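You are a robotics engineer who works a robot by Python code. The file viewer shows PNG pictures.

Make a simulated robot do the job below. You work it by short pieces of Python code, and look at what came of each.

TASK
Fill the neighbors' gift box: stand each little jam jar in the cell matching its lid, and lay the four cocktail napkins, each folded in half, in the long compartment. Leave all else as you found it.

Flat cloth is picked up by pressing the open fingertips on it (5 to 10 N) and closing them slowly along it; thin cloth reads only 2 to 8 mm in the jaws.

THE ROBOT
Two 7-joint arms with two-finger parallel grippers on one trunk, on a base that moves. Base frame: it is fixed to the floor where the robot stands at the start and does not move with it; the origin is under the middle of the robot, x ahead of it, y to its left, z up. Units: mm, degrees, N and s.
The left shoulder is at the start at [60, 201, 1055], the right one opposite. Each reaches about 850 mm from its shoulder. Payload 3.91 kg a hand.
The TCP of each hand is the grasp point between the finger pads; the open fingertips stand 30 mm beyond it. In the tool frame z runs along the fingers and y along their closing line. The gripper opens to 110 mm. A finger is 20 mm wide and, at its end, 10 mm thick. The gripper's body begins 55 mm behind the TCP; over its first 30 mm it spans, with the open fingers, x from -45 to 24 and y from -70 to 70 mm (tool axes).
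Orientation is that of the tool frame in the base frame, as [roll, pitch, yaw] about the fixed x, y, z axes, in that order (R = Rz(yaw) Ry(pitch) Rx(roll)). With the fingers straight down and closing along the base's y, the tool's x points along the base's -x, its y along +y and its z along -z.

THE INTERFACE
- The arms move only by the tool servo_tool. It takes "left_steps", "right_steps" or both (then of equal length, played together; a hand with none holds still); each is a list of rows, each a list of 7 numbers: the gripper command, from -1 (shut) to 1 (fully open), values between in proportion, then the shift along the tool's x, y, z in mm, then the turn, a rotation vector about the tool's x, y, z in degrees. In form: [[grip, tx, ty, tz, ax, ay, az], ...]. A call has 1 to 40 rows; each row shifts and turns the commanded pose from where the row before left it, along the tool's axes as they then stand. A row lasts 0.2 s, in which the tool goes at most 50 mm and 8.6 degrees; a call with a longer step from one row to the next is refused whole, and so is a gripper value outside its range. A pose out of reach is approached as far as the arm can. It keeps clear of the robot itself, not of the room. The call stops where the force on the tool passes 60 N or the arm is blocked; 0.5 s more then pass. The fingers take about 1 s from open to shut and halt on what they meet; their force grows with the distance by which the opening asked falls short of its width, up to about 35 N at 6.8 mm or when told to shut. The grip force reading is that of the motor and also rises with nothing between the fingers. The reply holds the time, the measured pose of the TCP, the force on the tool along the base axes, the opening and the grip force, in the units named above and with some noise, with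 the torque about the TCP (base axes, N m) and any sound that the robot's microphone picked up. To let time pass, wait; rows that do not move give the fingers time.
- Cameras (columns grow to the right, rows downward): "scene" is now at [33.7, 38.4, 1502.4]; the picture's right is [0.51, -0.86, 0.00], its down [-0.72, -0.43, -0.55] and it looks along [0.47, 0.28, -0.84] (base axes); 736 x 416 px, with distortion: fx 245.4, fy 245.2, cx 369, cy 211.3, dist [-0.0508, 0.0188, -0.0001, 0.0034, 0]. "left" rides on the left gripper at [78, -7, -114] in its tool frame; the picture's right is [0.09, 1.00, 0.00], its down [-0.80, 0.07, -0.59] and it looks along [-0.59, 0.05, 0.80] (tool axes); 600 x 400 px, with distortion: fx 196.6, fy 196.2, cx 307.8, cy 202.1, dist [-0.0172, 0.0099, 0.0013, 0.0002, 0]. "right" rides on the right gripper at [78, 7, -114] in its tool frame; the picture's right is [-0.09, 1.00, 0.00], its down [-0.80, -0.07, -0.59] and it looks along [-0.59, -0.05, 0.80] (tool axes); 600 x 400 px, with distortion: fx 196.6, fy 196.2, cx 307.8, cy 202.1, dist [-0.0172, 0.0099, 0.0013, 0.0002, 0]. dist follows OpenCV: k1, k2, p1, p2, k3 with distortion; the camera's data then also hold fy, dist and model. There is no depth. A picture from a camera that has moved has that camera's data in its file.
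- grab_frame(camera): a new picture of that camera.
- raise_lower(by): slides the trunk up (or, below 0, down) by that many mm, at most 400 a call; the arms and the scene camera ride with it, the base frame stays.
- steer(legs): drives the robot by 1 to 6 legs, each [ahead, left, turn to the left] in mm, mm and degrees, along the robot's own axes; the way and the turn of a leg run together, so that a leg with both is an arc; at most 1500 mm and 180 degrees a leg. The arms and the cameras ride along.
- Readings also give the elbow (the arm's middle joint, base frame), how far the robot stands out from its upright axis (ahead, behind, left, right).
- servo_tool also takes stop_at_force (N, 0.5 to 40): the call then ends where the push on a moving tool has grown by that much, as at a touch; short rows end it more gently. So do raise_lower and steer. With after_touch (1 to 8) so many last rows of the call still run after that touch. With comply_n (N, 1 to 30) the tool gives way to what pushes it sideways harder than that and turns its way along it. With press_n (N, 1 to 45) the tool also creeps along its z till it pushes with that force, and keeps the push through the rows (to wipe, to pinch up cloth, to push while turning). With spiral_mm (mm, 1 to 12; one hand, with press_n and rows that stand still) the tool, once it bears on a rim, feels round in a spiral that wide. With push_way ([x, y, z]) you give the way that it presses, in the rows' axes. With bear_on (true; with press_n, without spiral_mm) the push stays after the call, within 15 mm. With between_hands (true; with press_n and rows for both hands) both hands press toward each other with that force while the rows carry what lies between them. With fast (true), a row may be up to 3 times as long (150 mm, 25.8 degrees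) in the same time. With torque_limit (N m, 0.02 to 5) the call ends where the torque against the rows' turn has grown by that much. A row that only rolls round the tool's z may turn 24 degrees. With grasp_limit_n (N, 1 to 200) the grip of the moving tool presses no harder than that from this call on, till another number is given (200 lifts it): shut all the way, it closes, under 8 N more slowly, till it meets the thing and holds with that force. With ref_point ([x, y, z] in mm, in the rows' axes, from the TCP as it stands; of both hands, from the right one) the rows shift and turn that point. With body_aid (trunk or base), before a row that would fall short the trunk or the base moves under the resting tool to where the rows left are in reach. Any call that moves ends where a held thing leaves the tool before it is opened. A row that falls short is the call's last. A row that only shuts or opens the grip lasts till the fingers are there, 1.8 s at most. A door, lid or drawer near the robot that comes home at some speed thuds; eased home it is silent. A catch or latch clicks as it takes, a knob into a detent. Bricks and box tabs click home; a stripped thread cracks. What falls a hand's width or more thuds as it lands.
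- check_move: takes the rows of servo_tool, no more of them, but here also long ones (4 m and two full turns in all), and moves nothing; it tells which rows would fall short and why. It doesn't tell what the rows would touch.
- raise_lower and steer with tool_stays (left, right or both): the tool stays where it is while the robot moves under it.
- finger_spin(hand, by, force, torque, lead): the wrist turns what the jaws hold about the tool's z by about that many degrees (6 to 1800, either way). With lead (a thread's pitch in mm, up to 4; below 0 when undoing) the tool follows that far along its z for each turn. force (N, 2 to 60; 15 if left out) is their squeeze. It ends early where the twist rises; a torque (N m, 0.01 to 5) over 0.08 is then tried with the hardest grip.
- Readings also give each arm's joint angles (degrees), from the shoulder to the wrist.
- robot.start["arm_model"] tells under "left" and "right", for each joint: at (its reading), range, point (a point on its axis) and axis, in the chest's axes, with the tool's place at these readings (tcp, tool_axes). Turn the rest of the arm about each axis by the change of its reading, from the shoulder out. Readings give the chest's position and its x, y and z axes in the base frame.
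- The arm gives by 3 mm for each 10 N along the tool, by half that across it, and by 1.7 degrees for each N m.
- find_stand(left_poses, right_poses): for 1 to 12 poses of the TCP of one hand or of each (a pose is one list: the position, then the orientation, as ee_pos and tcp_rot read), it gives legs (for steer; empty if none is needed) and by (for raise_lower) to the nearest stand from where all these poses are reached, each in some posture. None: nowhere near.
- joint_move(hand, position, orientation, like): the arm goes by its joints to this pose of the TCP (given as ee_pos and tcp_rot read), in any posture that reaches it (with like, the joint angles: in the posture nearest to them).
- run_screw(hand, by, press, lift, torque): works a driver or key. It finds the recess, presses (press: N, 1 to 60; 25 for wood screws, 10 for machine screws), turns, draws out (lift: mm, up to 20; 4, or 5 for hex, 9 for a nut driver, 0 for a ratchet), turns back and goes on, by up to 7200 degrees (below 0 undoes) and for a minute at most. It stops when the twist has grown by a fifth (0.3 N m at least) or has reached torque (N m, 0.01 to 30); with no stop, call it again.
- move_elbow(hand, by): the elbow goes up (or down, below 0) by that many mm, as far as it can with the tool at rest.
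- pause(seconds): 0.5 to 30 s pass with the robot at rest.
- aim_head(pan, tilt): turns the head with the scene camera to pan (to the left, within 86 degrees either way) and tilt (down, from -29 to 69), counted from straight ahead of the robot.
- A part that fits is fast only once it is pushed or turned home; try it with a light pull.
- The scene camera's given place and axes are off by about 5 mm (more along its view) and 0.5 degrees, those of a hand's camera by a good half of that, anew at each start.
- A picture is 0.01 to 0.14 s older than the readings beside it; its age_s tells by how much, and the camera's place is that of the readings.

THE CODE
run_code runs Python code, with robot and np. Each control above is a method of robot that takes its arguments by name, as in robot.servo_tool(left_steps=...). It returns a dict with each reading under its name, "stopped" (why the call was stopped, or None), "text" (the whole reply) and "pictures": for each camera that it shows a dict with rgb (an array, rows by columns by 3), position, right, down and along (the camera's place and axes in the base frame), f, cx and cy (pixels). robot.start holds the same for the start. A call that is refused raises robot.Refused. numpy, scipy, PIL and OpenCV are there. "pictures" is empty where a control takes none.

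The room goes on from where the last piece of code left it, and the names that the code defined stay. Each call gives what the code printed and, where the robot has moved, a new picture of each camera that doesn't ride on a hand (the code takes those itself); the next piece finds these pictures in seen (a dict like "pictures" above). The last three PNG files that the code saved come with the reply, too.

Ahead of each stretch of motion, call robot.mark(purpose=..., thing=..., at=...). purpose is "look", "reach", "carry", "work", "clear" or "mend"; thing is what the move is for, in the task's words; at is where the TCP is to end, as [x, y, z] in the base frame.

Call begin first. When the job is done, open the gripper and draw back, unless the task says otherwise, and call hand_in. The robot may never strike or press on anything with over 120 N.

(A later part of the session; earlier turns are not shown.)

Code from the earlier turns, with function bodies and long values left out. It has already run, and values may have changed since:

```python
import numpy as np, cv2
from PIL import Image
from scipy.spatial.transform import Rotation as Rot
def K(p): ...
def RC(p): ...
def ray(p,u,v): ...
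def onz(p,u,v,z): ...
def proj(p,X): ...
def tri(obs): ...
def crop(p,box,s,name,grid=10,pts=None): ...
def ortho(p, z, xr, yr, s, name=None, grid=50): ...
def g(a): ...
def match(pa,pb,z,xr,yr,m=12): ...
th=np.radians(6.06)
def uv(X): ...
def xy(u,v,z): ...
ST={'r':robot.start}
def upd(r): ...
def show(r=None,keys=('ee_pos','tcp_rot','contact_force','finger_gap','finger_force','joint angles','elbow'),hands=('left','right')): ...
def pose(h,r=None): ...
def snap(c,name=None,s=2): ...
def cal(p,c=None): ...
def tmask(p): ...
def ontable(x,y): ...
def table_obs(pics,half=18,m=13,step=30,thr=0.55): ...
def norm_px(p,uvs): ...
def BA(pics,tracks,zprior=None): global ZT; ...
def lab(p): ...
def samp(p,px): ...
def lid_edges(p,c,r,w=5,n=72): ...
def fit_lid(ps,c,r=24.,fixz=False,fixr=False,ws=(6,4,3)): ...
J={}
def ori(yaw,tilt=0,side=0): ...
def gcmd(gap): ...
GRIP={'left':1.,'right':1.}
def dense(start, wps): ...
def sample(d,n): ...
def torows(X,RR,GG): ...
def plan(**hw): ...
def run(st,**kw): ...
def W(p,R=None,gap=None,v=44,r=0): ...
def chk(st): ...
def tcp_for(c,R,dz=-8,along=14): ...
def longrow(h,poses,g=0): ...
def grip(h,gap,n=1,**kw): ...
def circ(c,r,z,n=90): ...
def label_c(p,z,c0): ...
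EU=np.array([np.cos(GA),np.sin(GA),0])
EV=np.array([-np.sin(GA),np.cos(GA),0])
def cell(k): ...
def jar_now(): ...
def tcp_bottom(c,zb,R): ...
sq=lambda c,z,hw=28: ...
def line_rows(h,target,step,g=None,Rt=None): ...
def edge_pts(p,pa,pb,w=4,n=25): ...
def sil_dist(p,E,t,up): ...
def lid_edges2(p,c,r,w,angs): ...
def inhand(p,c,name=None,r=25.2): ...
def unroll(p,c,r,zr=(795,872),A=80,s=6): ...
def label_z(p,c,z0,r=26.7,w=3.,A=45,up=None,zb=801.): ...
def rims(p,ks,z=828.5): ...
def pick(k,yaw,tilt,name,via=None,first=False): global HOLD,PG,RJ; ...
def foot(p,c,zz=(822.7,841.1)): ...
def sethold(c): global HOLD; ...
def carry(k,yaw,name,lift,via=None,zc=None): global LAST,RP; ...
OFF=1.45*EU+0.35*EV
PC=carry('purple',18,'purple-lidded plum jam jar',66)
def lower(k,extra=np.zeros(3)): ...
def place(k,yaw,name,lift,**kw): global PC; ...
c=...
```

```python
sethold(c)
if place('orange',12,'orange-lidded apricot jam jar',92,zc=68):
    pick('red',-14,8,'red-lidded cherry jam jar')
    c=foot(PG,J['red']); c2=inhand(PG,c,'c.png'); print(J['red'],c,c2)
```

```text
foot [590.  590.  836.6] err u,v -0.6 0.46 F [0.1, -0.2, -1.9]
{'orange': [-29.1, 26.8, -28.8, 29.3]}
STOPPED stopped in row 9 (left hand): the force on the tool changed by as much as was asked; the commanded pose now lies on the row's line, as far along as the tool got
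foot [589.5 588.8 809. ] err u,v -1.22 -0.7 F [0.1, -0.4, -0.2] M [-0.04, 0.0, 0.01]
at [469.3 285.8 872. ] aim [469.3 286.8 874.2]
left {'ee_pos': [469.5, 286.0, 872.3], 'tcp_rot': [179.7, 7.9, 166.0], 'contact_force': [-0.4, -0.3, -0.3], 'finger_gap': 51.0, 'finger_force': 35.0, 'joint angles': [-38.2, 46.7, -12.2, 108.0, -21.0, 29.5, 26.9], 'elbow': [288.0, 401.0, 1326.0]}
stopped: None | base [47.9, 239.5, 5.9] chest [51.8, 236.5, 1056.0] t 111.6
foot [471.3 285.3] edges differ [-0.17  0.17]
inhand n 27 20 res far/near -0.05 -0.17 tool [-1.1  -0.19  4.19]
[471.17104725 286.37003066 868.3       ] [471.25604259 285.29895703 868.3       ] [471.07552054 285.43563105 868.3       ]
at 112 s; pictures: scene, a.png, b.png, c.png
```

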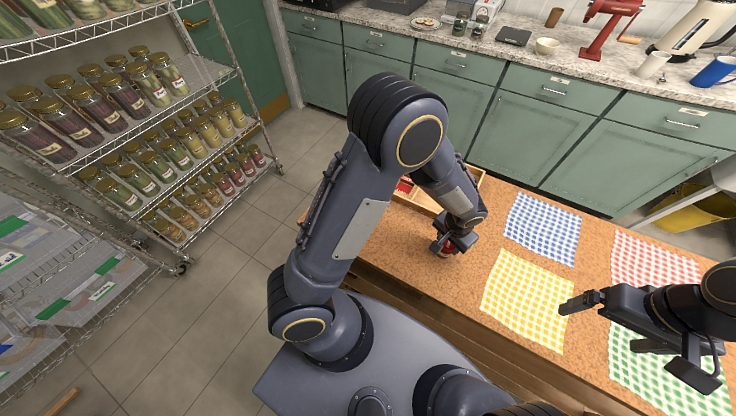

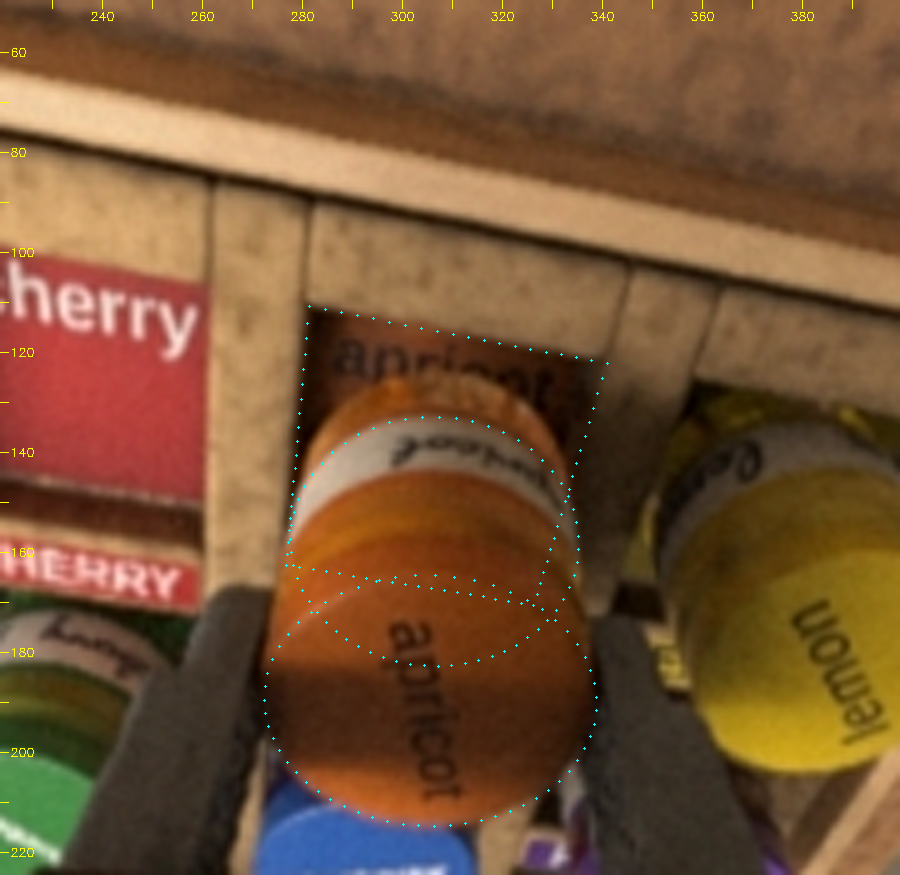

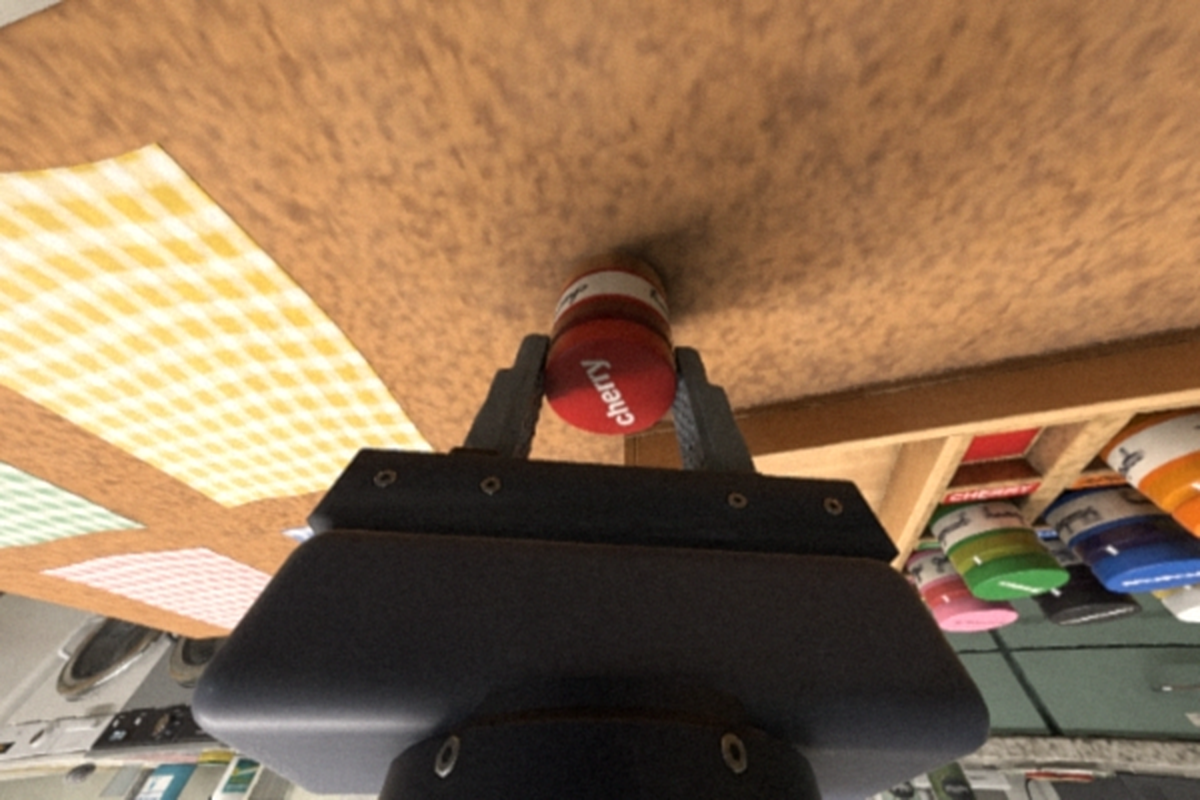

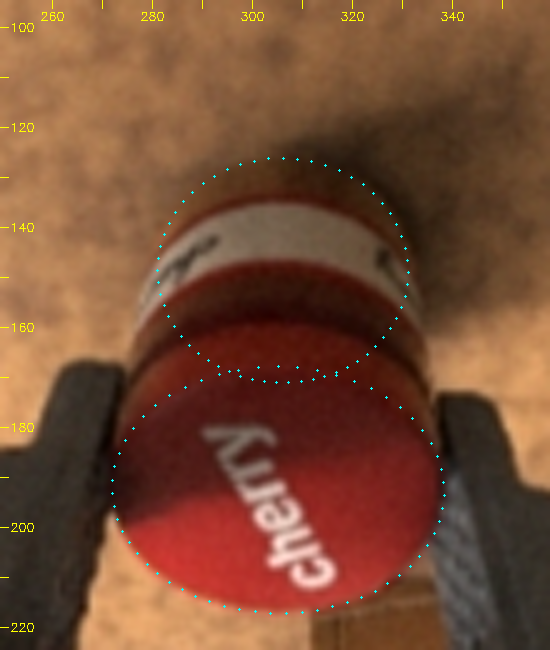

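```python
sethold(c); OFF=1.6*EU+0.45*EV
print(place('red',8,'red-lidded cherry jam jar',66)); show()
```

```text
foot [599.5 516.8 837.7] err u,v 0.18 0.88 F [0.0, -0.1, -2.0]
{'red': [-28.9, 28.6, -29.7, 27.7]}
STOPPED stopped in row 9 (left hand): the force on the tool changed by as much as was asked; the commanded pose now lies on the row's line, as far along as the tool got
foot [599.2 515.3 808.9] err u,v -0.31 -0.55 F [-0.4, 0.6, -0.2] M [0.02, 0.0, 0.0]
True
left {'ee_pos': [597.3, 515.3, 880.2], 'tcp_rot': [179.7, 7.9, -172.3], 'contact_force': [-0.4, 0.6, -0.2], 'finger_gap': 51.0, 'finger_force': 34.9, 'joint angles': [-9.0, 47.3, -15.3, 83.8, -13.5, 42.1, 9.2], 'elbow': [329.0, 511.0, 1285.0]}
right {'ee_pos': [389.4, -21.3, 1037.3], 'tcp_rot': [180.0, -0.1, -174.1], 'contact_force': [-0.5, -0.2, -0.2], 'finger_gap': 110.0, 'finger_force': 0.1, 'joint angles': [-37.3, -7.6, -38.5, 120.4, -27.0, 67.7, 10.0], 'elbow': [110.0, -100.0, 1362.0]}
stopped: stopped in row 9 (left hand): the force on the tool changed by as much as was asked; the commanded pose now lies on the row's line, as far along as the tool got | base [47.9, 239.5, 5.9] chest [52.0, 237.2, 1056.0] t 117.2
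at 117 s; pictures: scene, a.png
```

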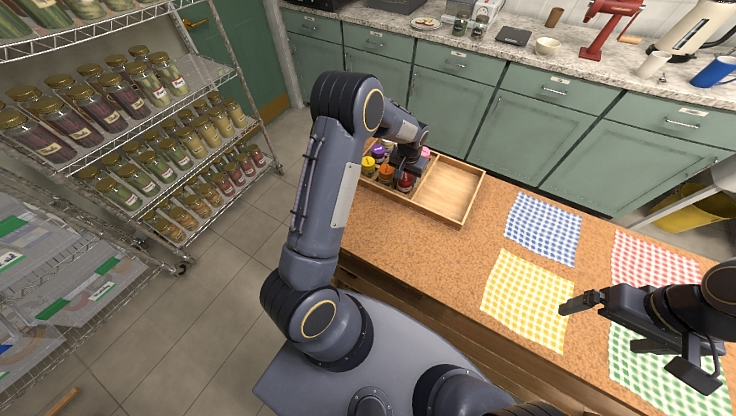

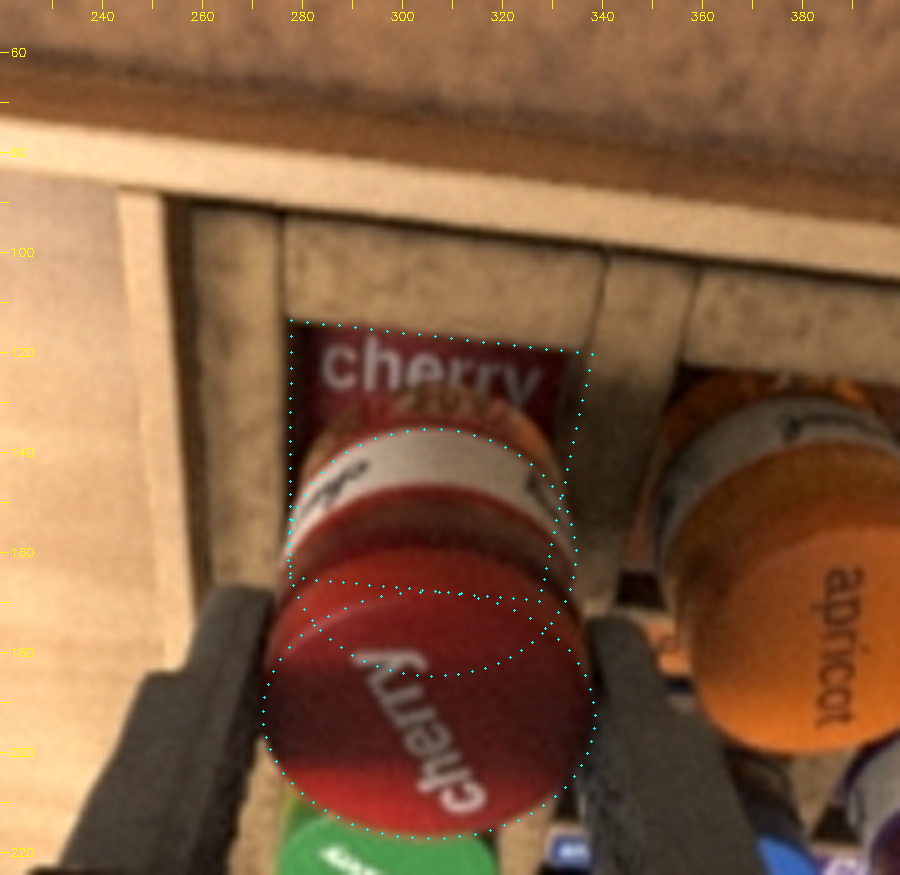

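```python
def ortho2(p,z,ur,vr,s,name=None,grid=50):
    # top view in table axes (u up, v left)
    q=dict(cal(p)); Rz=Rot.from_euler('z',-th).as_matrix()
    q['position']=Rz@q['position']
    for k in('right','down','along'): q[k]=Rz@q[k]
    return ortho(q,z,ur,vr,s,name,grid)
S3=snap('scene'); R3=snap('right')
ortho2(S3,802,(340,940),(-560,480),1.5,'a.png'); ortho2(R3,802,(340,940),(-560,480),1.5,'b.png'); ortho2(S3,841,(560,900),(180,700),2.6,'c.png',grid=20);
print(uv([51.9,237.2,0]))
```

```text
[ 76.7 230.4   0. ]
at 117 s; pictures: a.png, b.png, c.png
```

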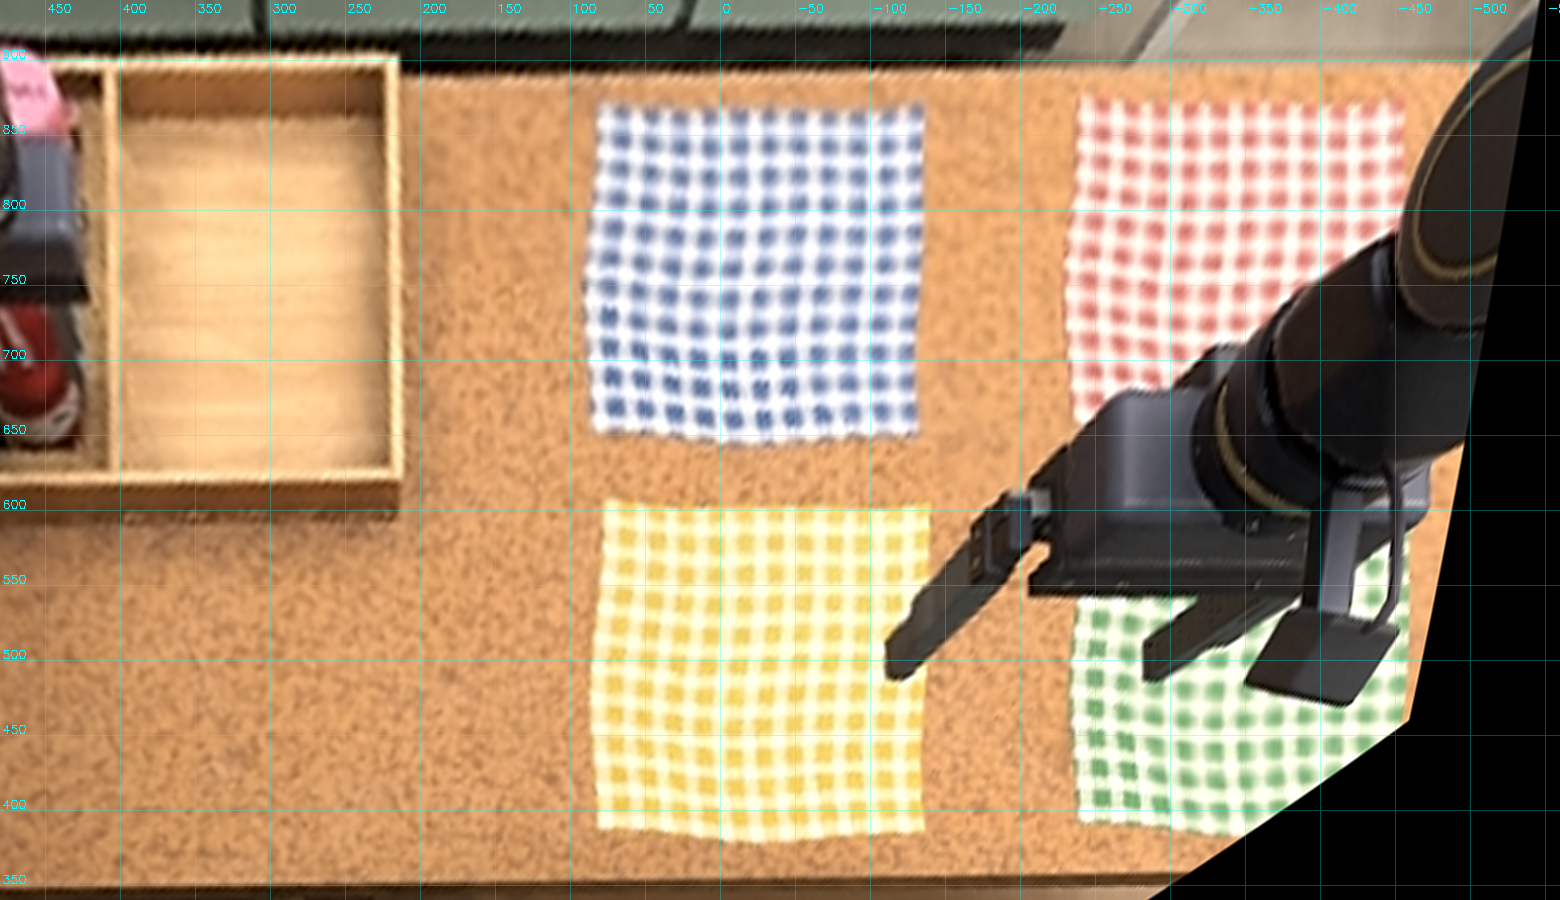

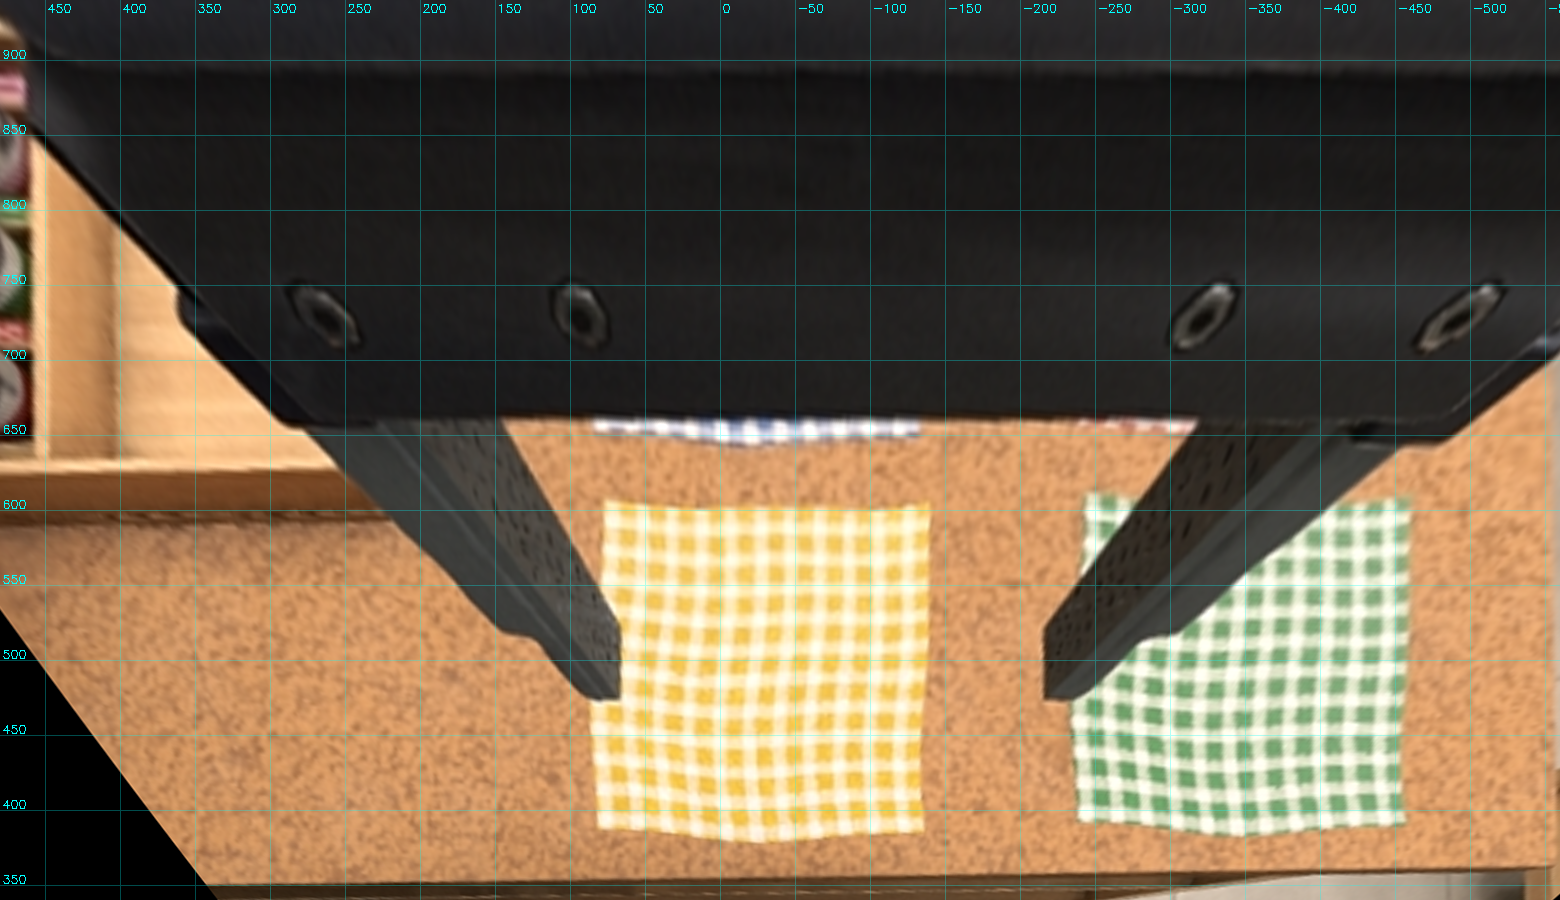

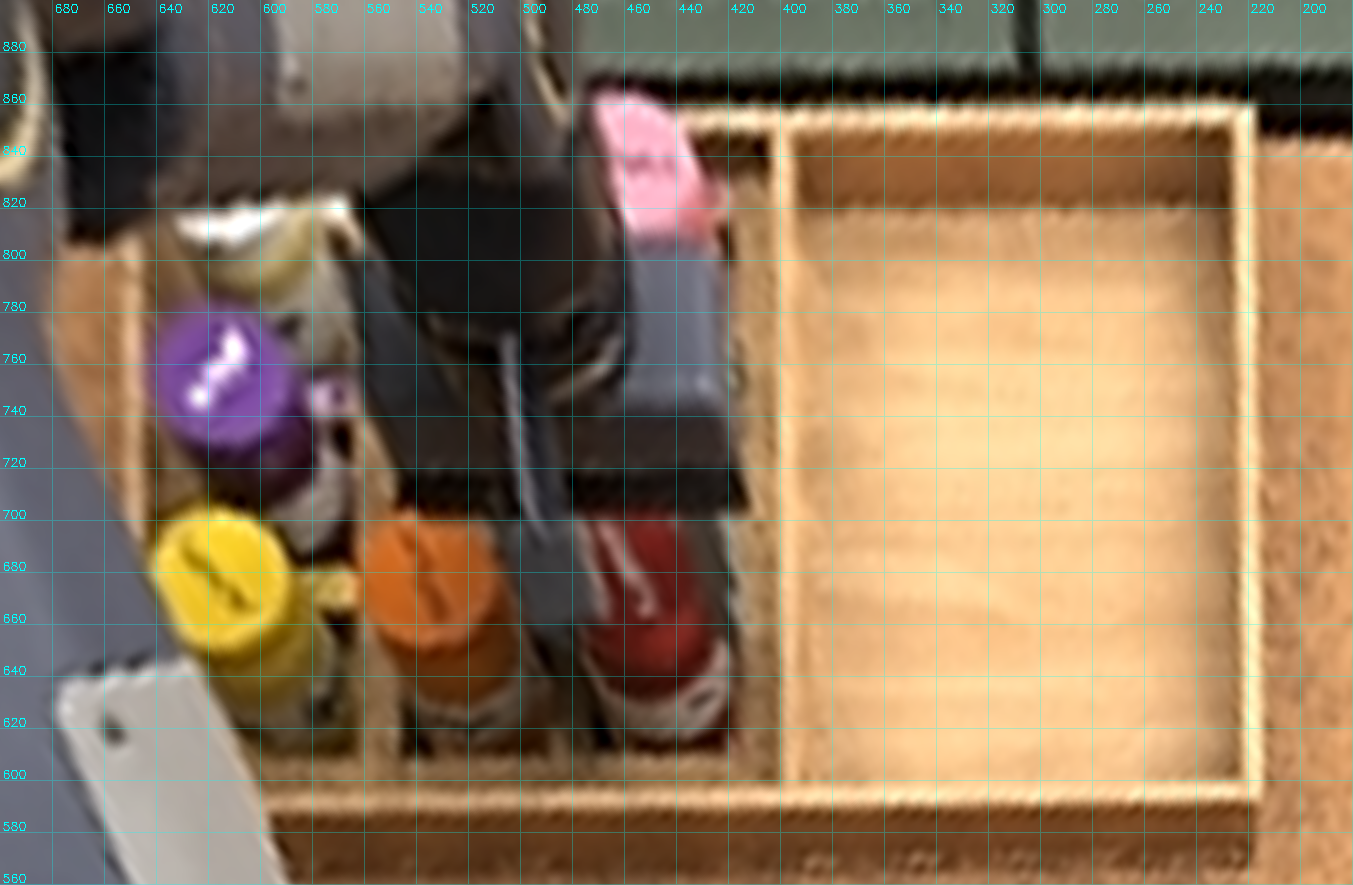

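```python
TH=np.degrees(th)
def emu(base):
    # map a pose in table axes, for a robot standing at base=(u,v,heading), to the pose for the robot as it stands now
    c=np.array(ST['r']['chest position'],float); ax=np.array(ST['r']['chest axes'][0]); hd=np.degrees(np.arctan2(ax[1],ax[0]))
    Rz=Rot.from_euler('z',hd-base[2],degrees=True)
    return lambda p,R:(Rz.apply(np.array(p,float)-[base[0],base[1],0])+[c[0],c[1],0],Rz*R)
def tip2tcp(tip,R): return np.array(tip,float)-R.apply([0,0,30])
def hand(dirdeg,lean=0,side=0,flip=False):
    # fold line along dirdeg; lean: fingers point toward +dirdeg; side: fingers point to the left of it; flip: camera on the far end
    R=ori(dirdeg,lean,side)
    return R*Rot.from_euler('z',180,degrees=True) if flip else R
def pair(c,dirdeg,d,leanF,leanN,side=0):
    e=np.array([np.cos(np.radians(dirdeg)),np.sin(np.radians(dirdeg)),0]); RF=hand(dirdeg,leanF,side,True); RN=hand(dirdeg,leanN,side)
    return (tip2tcp(c+e*d/2,RF),RF),(tip2tcp(c-e*d/2,RN),RN)
def chk2(seqL,seqR):
    return robot.check_move(left_steps=longrow('left',seqL,-1),right_steps=longrow('right',seqR,-1))['text']
m=emu((77,230,0))
A=m([500,230,1000],ori(0)); print(chk2([A],[A]))
F0_,N0_=pair(np.array([500,230,900.]),90,180,0,0)
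for vb in (100,160,230,300):
  for lF,lN in((25,25),(32,32),(25,35)):
    m=emu((85,vb,0)); m0=emu((77,230,0))
    F1,N1=pair(np.array([620,230,900.]),45,180,lF/2,lN/2); F2,N2=pair(np.array([727,262,815.]),0,180,lF,lN)
    print(vb,lF,lN,chk2([m0(*F0_),m0(*F1),m(*F2)],[m0(*N0_),m0(*N1),m(*N2)]))
```

```text
left hand would fall short: row 1 (row 1: the arm would meet the other arm; short by 49.0 mm and 1.0 degrees; another posture of the arm reaches the last pose; with body_aid the robot looks for a place from which the rows are in reach)
right hand would fall short: row 1 (row 1: the arm would meet the other arm; short by 35.0 mm and 0.0 degrees; another posture of the arm reaches the last pose; with body_aid the robot looks for a place from which the rows are in reach)
100 25 25 every row is in reach
100 32 32 every row is in reach
100 25 35 every row is in reach
160 25 25 every row is in reach
160 32 32 every row is in reach
160 25 35 every row is in reach
230 25 25 every row is in reach
230 32 32 every row is in reach
230 25 35 every row is in reach
300 25 25 every row is in reach
300 32 32 every row is in reach
300 25 35 every row is in reach
at 117 s; pictures: scene
```

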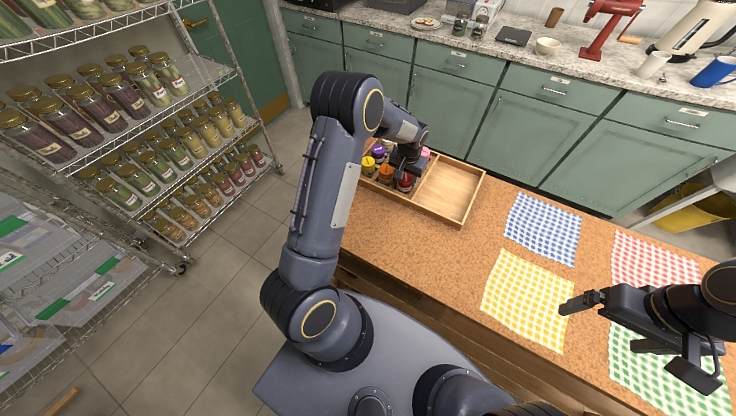

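```python
for vb in (-20,30,80,130,230):
  for d in (176,150,130):
    m=emu((77,vb,0)); m0=emu((77,230,0))
    F0_,N0_=pair(np.array([500,230,950.]),90,176,0,0)
    F1,N1=pair(np.array([620,230,960.]),45,176,12,12); F2,N2=pair(np.array([727,380,930.]),0,d,26,26); F3,N3=pair(np.array([727,280,812.]),0,d,26,26,25)
    t=chk2([m0(*F0_),m0(*F1),m(*F2),m(*F3)],[m0(*N0_),m0(*N1),m(*N2),m(*N3)])
    print(vb,d,[l[:130] for l in t.split('\n')])
```

```text
-20 176 ['left hand would fall short: row 3, 4 (row 3: joint 7 at its end (1 is at the shoulder); short by 14.0 mm and 2.0 degrees; another ', 'right hand would fall short: row 3, 4 (row 3: the arm would meet the other arm; short by 123.0 mm and 12.0 degrees; no clear postu']
-20 150 ['left hand would fall short: row 3, 4 (row 3: joint 7 at its end (1 is at the shoulder); short by 9.0 mm and 1.0 degrees; another p', 'right hand would fall short: row 3, 4 (row 3: the arm would meet the other arm; short by 123.0 mm and 12.0 degrees; no clear postu']
-20 130 ['left hand would fall short: row 3, 4 (row 3: joint 7 at its end (1 is at the shoulder); short by 4.0 mm and 1.0 degrees; another p', 'right hand would fall short: row 3, 4 (row 3: the arm would meet the other arm; short by 124.0 mm and 12.0 degrees; no clear postu']
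30 176 ['left hand would fall short: row 4 (row 4: the arm would meet the other arm; short by 144.0 mm and 22.0 degrees; another posture of', 'right hand would fall short: row 3, 4 (row 3: the arm would meet the other arm; short by 77.0 mm and 8.0 degrees; the last pose is']
30 150 ['left hand would fall short: row 3 (row 3: the arm would meet the other arm; short by 13.0 mm and 2.0 degrees; another posture of t', 'right hand would fall short: row 3 (row 3: the arm would meet the other arm; short by 87.0 mm and 9.0 degrees; the last pose is in']
30 130 ['left hand would fall short: row 4 (row 4: the arm would meet the other arm; short by 153.0 mm and 23.0 degrees; another posture of', 'right hand would fall short: row 3, 4 (row 3: the arm would meet the other arm; short by 122.0 mm and 13.0 degrees; the last pose ']
80 176 ['left hand would fall short: row 4 (row 4: the arm would meet the other arm; short by 144.0 mm and 22.0 degrees; another posture of', 'right hand would fall short: row 3, 4 (row 3: the arm would meet the other arm; short by 73.0 mm and 9.0 degrees; another posture ']
80 150 ['left hand would fall short: row 4 (row 4: the arm would meet the other arm; short by 135.0 mm and 21.0 degrees; another posture of', 'right hand would fall short: row 3, 4 (row 3: the arm would meet the other arm; short by 86.0 mm and 11.0 degrees; another posture']
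80 130 ['left hand would fall short: row 4 (row 4: the arm would meet the other arm; short by 144.0 mm and 22.0 degrees; another posture of', 'right hand would fall short: row 3, 4 (row 3: the arm would meet the other arm; short by 76.0 mm and 10.0 degrees; another posture']
130 176 ['left hand would fall short: row 4 (row 4: the arm would meet the other arm; short by 144.0 mm and 22.0 degrees; another posture of', 'right hand would fall short: row 3, 4 (row 3: the arm would meet the other arm; short by 29.0 mm and 4.0 degrees; another posture ']
130 150 ['left hand would fall short: row 4 (row 4: the arm would meet the other arm; short by 147.0 mm and 23.0 degrees; another posture of', 'right hand would fall short: row 3, 4 (row 3: the arm would meet the other arm; short by 29.0 mm and 4.0 degrees; another posture ']
130 130 ['left hand would fall short: row 4 (row 4: the arm would meet the other arm; short by 144.0 mm and 22.0 degrees; another posture of', 'right hand would fall short: row 3, 4 (row 3: the arm would meet the other arm; short by 42.0 mm and 6.0 degrees; another posture ']
230 176 ['every row is in reach']
230 150 ['every row is in reach']
230 130 ['left hand would fall short: row 4 (row 4: the arm would meet the other arm; short by 136.0 mm and 21.0 degrees; another posture of', 'right hand would fall short: row 3, 4 (row 3: the arm would meet the other arm; short by 34.0 mm and 7.0 degrees; another posture ']
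at 117 s; pictures: scene
```

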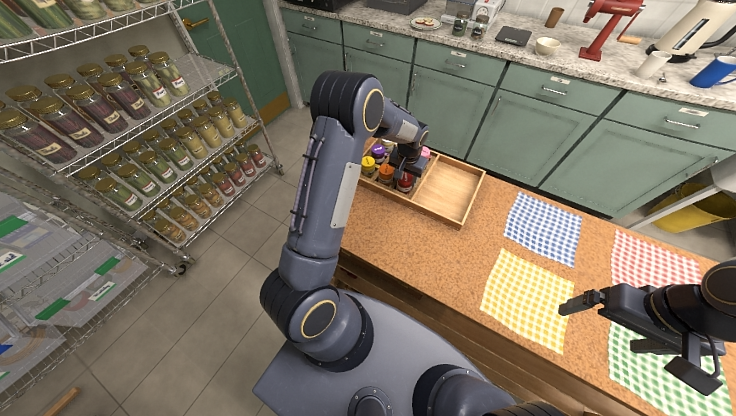

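```python
D=176
cY=xy(495,-27,802+45)
(Lp,LR),(Rp,RR_)=pair(cY,TH+90,D,0,0)
# check pinch, lift and lay from here
seq=[pair(cY,TH+90,D,0,0),pair(cY-[0,0,45],TH+90,D,0,0),pair(cY+[0,0,85],TH+90,D,0,0),pair(xy(610,170,965),TH+45,D,12,12),pair(xy(727,378,935),TH,D,26,26),pair(xy(727,280,812),TH,D,26,26,25)]
t=chk2([s[0] for s in seq],[s[1] for s in seq]); print(t)
if 'every row' in t:
    p,R=pose('left')
    robot.mark(purpose='clear',thing='red-lidded cherry jam jar',at=list(p+[0,0,60])); grip('left',61)
    robot.mark(purpose='reach',thing='yellow cocktail napkin',at=list(Lp))
    st=plan(left=[W(p+[0,0,62],None,62,r=22,v=36),W([Lp[0]+15,Lp[1]+70,935],ori(-70,1),46,r=50),W(Lp,LR,44)],right=[W(Rp+[0,0,50],ori(TH+80),50,r=40),W(Rp,RR_,44)])
    t=robot.check_move(**st)['text']; print(t)
    if 'every row' in t: run(st)
    show()
    LN=snap('left','a.png'); RN=snap('right','b.png')
```

```text
every row is in reach
every row is in reach
left {'ee_pos': [486.8, 112.5, 877.6], 'tcp_rot': [179.9, 0.1, 96.6], 'contact_force': [0.0, -0.1, -0.1], 'finger_gap': 46.2, 'finger_force': 0.0, 'joint angles': [-39.2, 65.9, 9.5, 75.1, -27.7, 57.1, -26.4], 'elbow': [341.0, 334.0, 1253.0]}
right {'ee_pos': [504.6, -62.4, 876.7], 'tcp_rot': [179.9, -0.1, -84.1], 'contact_force': [-0.3, -0.1, 0.2], 'finger_gap': 45.1, 'finger_force': 0.0, 'joint angles': [-2.4, 31.2, -27.8, 107.0, -7.9, 37.6, -105.0], 'elbow': [314.0, -30.0, 1330.0]}
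stopped: None | base [47.9, 239.5, 5.9] chest [52.5, 236.2, 1055.8] t 122.3
at 122 s; pictures: scene, a.png, b.png
```

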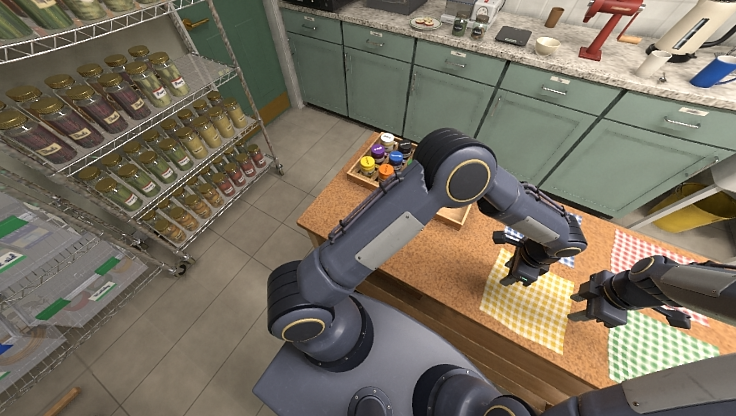

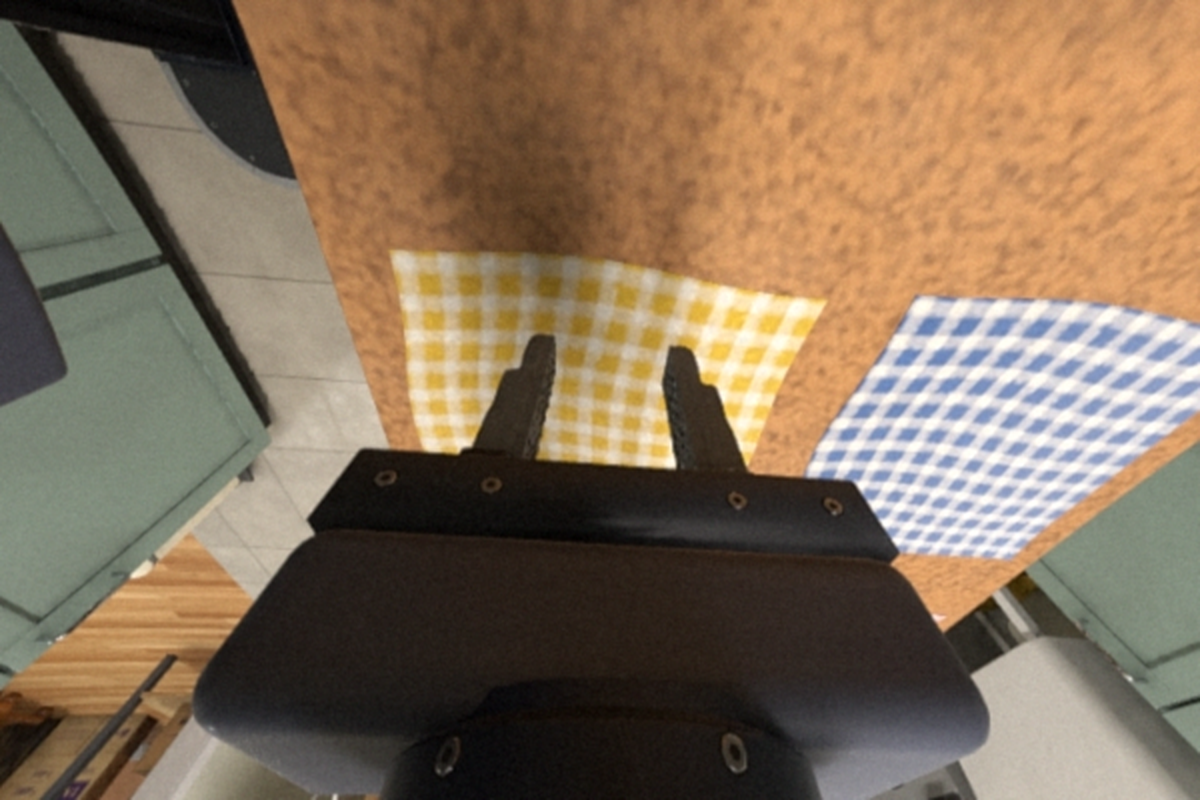

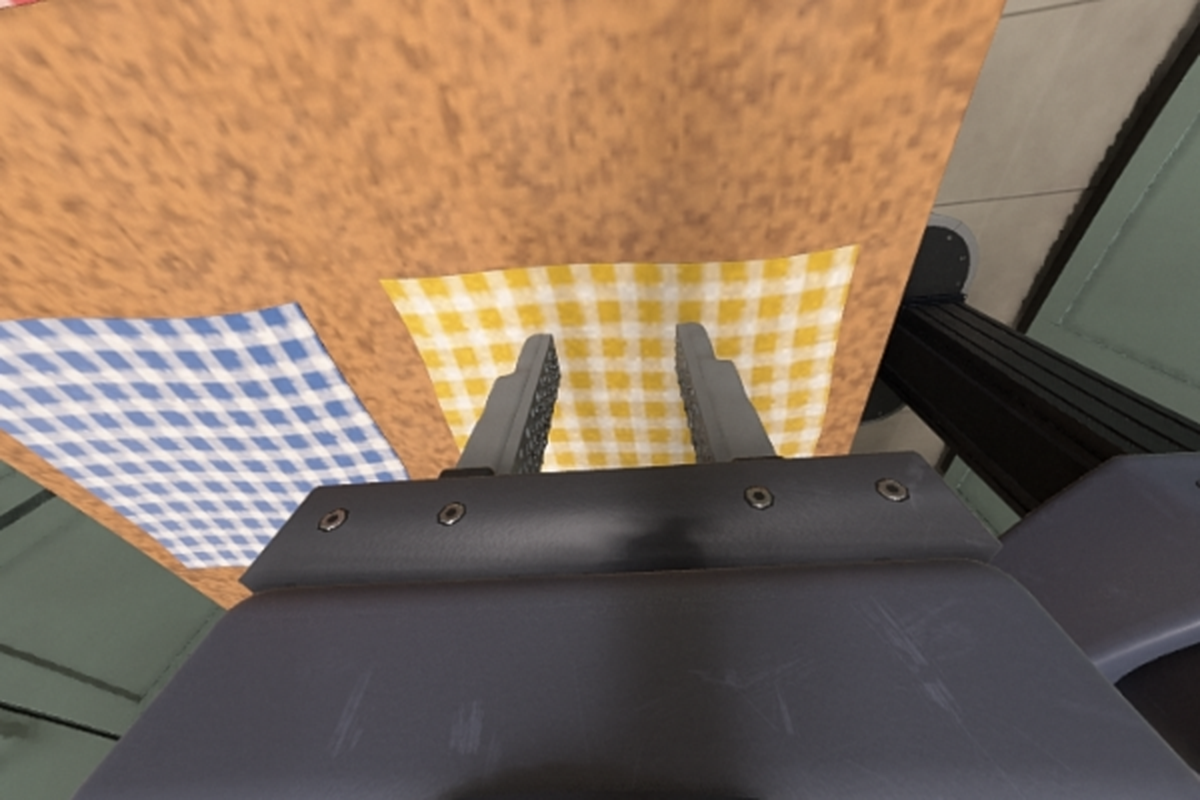

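```python
def nap_corners(p,z=802,name=None,c=None):
    a=ortho2(p,z,(c[0]-140,c[0]+140),(c[1]-140,c[1]+140),2.5,name,grid=20); return a
nap_corners(LN,802,'t.png',(495,-27)); A=np.array(Image.open('t.png')); nap_corners(RN,802,'t.png',(495,-27)); B=np.array(Image.open('t.png'))
Image.fromarray(np.hstack([A,B])).save('a.png'); print(uv(pose('left')[0]),uv(pose('right')[0]))
import os; os.remove('t.png')
```

```text
[496.   60.5 877.6] [ 495.2 -115.3  876.7]
at 122 s; pictures: a.png
```

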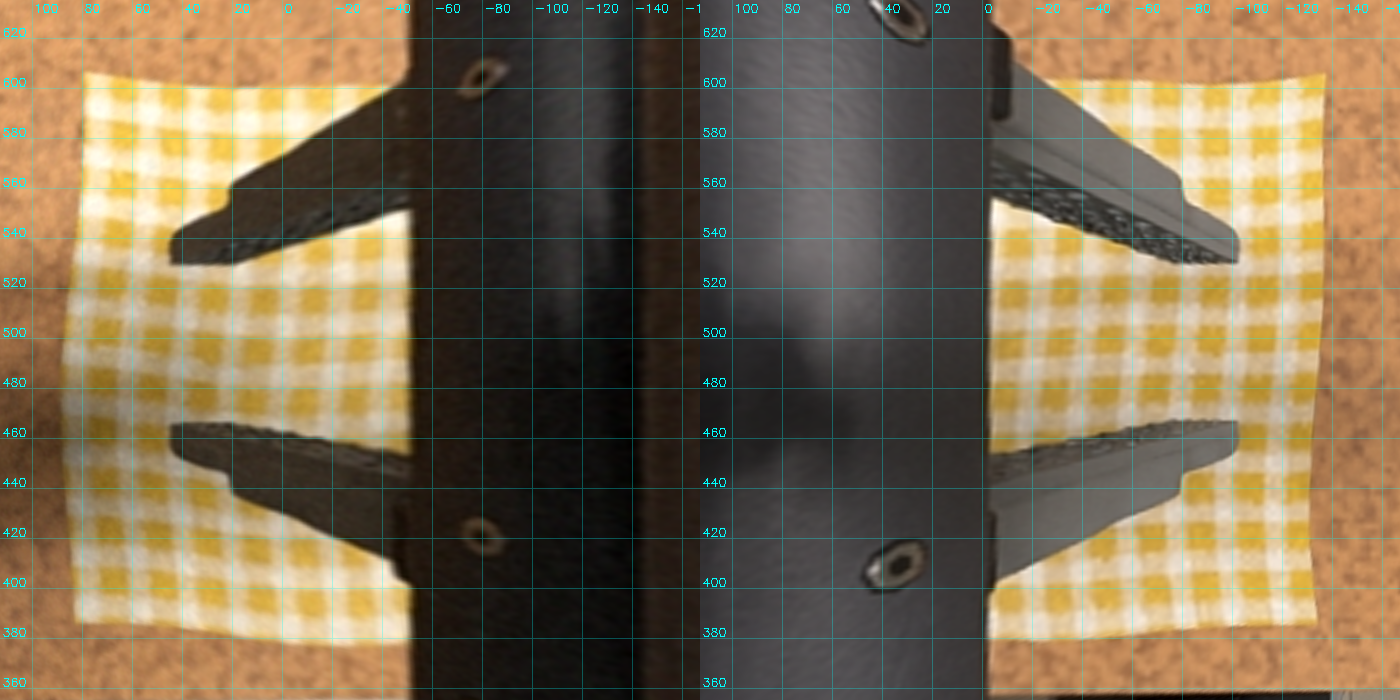

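```python
def pinch(pl,pr,RL,RRt,name,zt=802.,press=6):
    robot.mark(purpose='reach',thing=name,at=list(pl[:2])+[zt+30])
    a=tip2tcp([pl[0],pl[1],zt+3],RL); b=tip2tcp([pr[0],pr[1],zt+3],RRt)
    run(plan(left=[W(a,RL,44,v=20)],right=[W(b,RRt,44,v=20)])); print(uv(pose('left')[0]),uv(pose('right')[0]),ST['r']['left_contact_force'],ST['r']['right_contact_force'])
    robot.mark(purpose='work',thing=name,at=list(pl[:2])+[zt+30])
    rows=[[GRIP['left'],0,0,0,0,0,0]]*5+[[gcmd(x),0,0,0,0,0,0] for x in (38,32,26,20,14,7,0,0)]
    r=run({'left_steps':rows,'right_steps':rows},press_n=press); show(keys=('ee_pos','contact_force','finger_gap','finger_force'))
pinch(xy(495,64.5,0),xy(494.5,-111.5,0),LR,RR_,'yellow cocktail napkin')
LN=snap('left','a.png'); RN=snap('right','b.png'); S=snap('scene'); crop(S,(460,220,620,370),6,'c.png')
```

```text
[495.2  65.1 834.6] [ 494.1 -111.7  835.4] [-0.1, -0.1, 0.0] [-0.4, -0.1, 0.2]
left {'ee_pos': [486.1, 116.3, 831.1], 'contact_force': [0.0, -1.5, 3.5], 'finger_gap': 2.2, 'finger_force': 35.0}
right {'ee_pos': [503.7, -58.1, 831.3], 'contact_force': [-1.3, 0.4, 7.2], 'finger_gap': 1.8, 'finger_force': 34.9}
stopped: None | base [47.9, 239.5, 5.9] chest [52.0, 236.3, 1055.8] t 126.9
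at 127 s; pictures: scene, a.png, b.png, c.png
```

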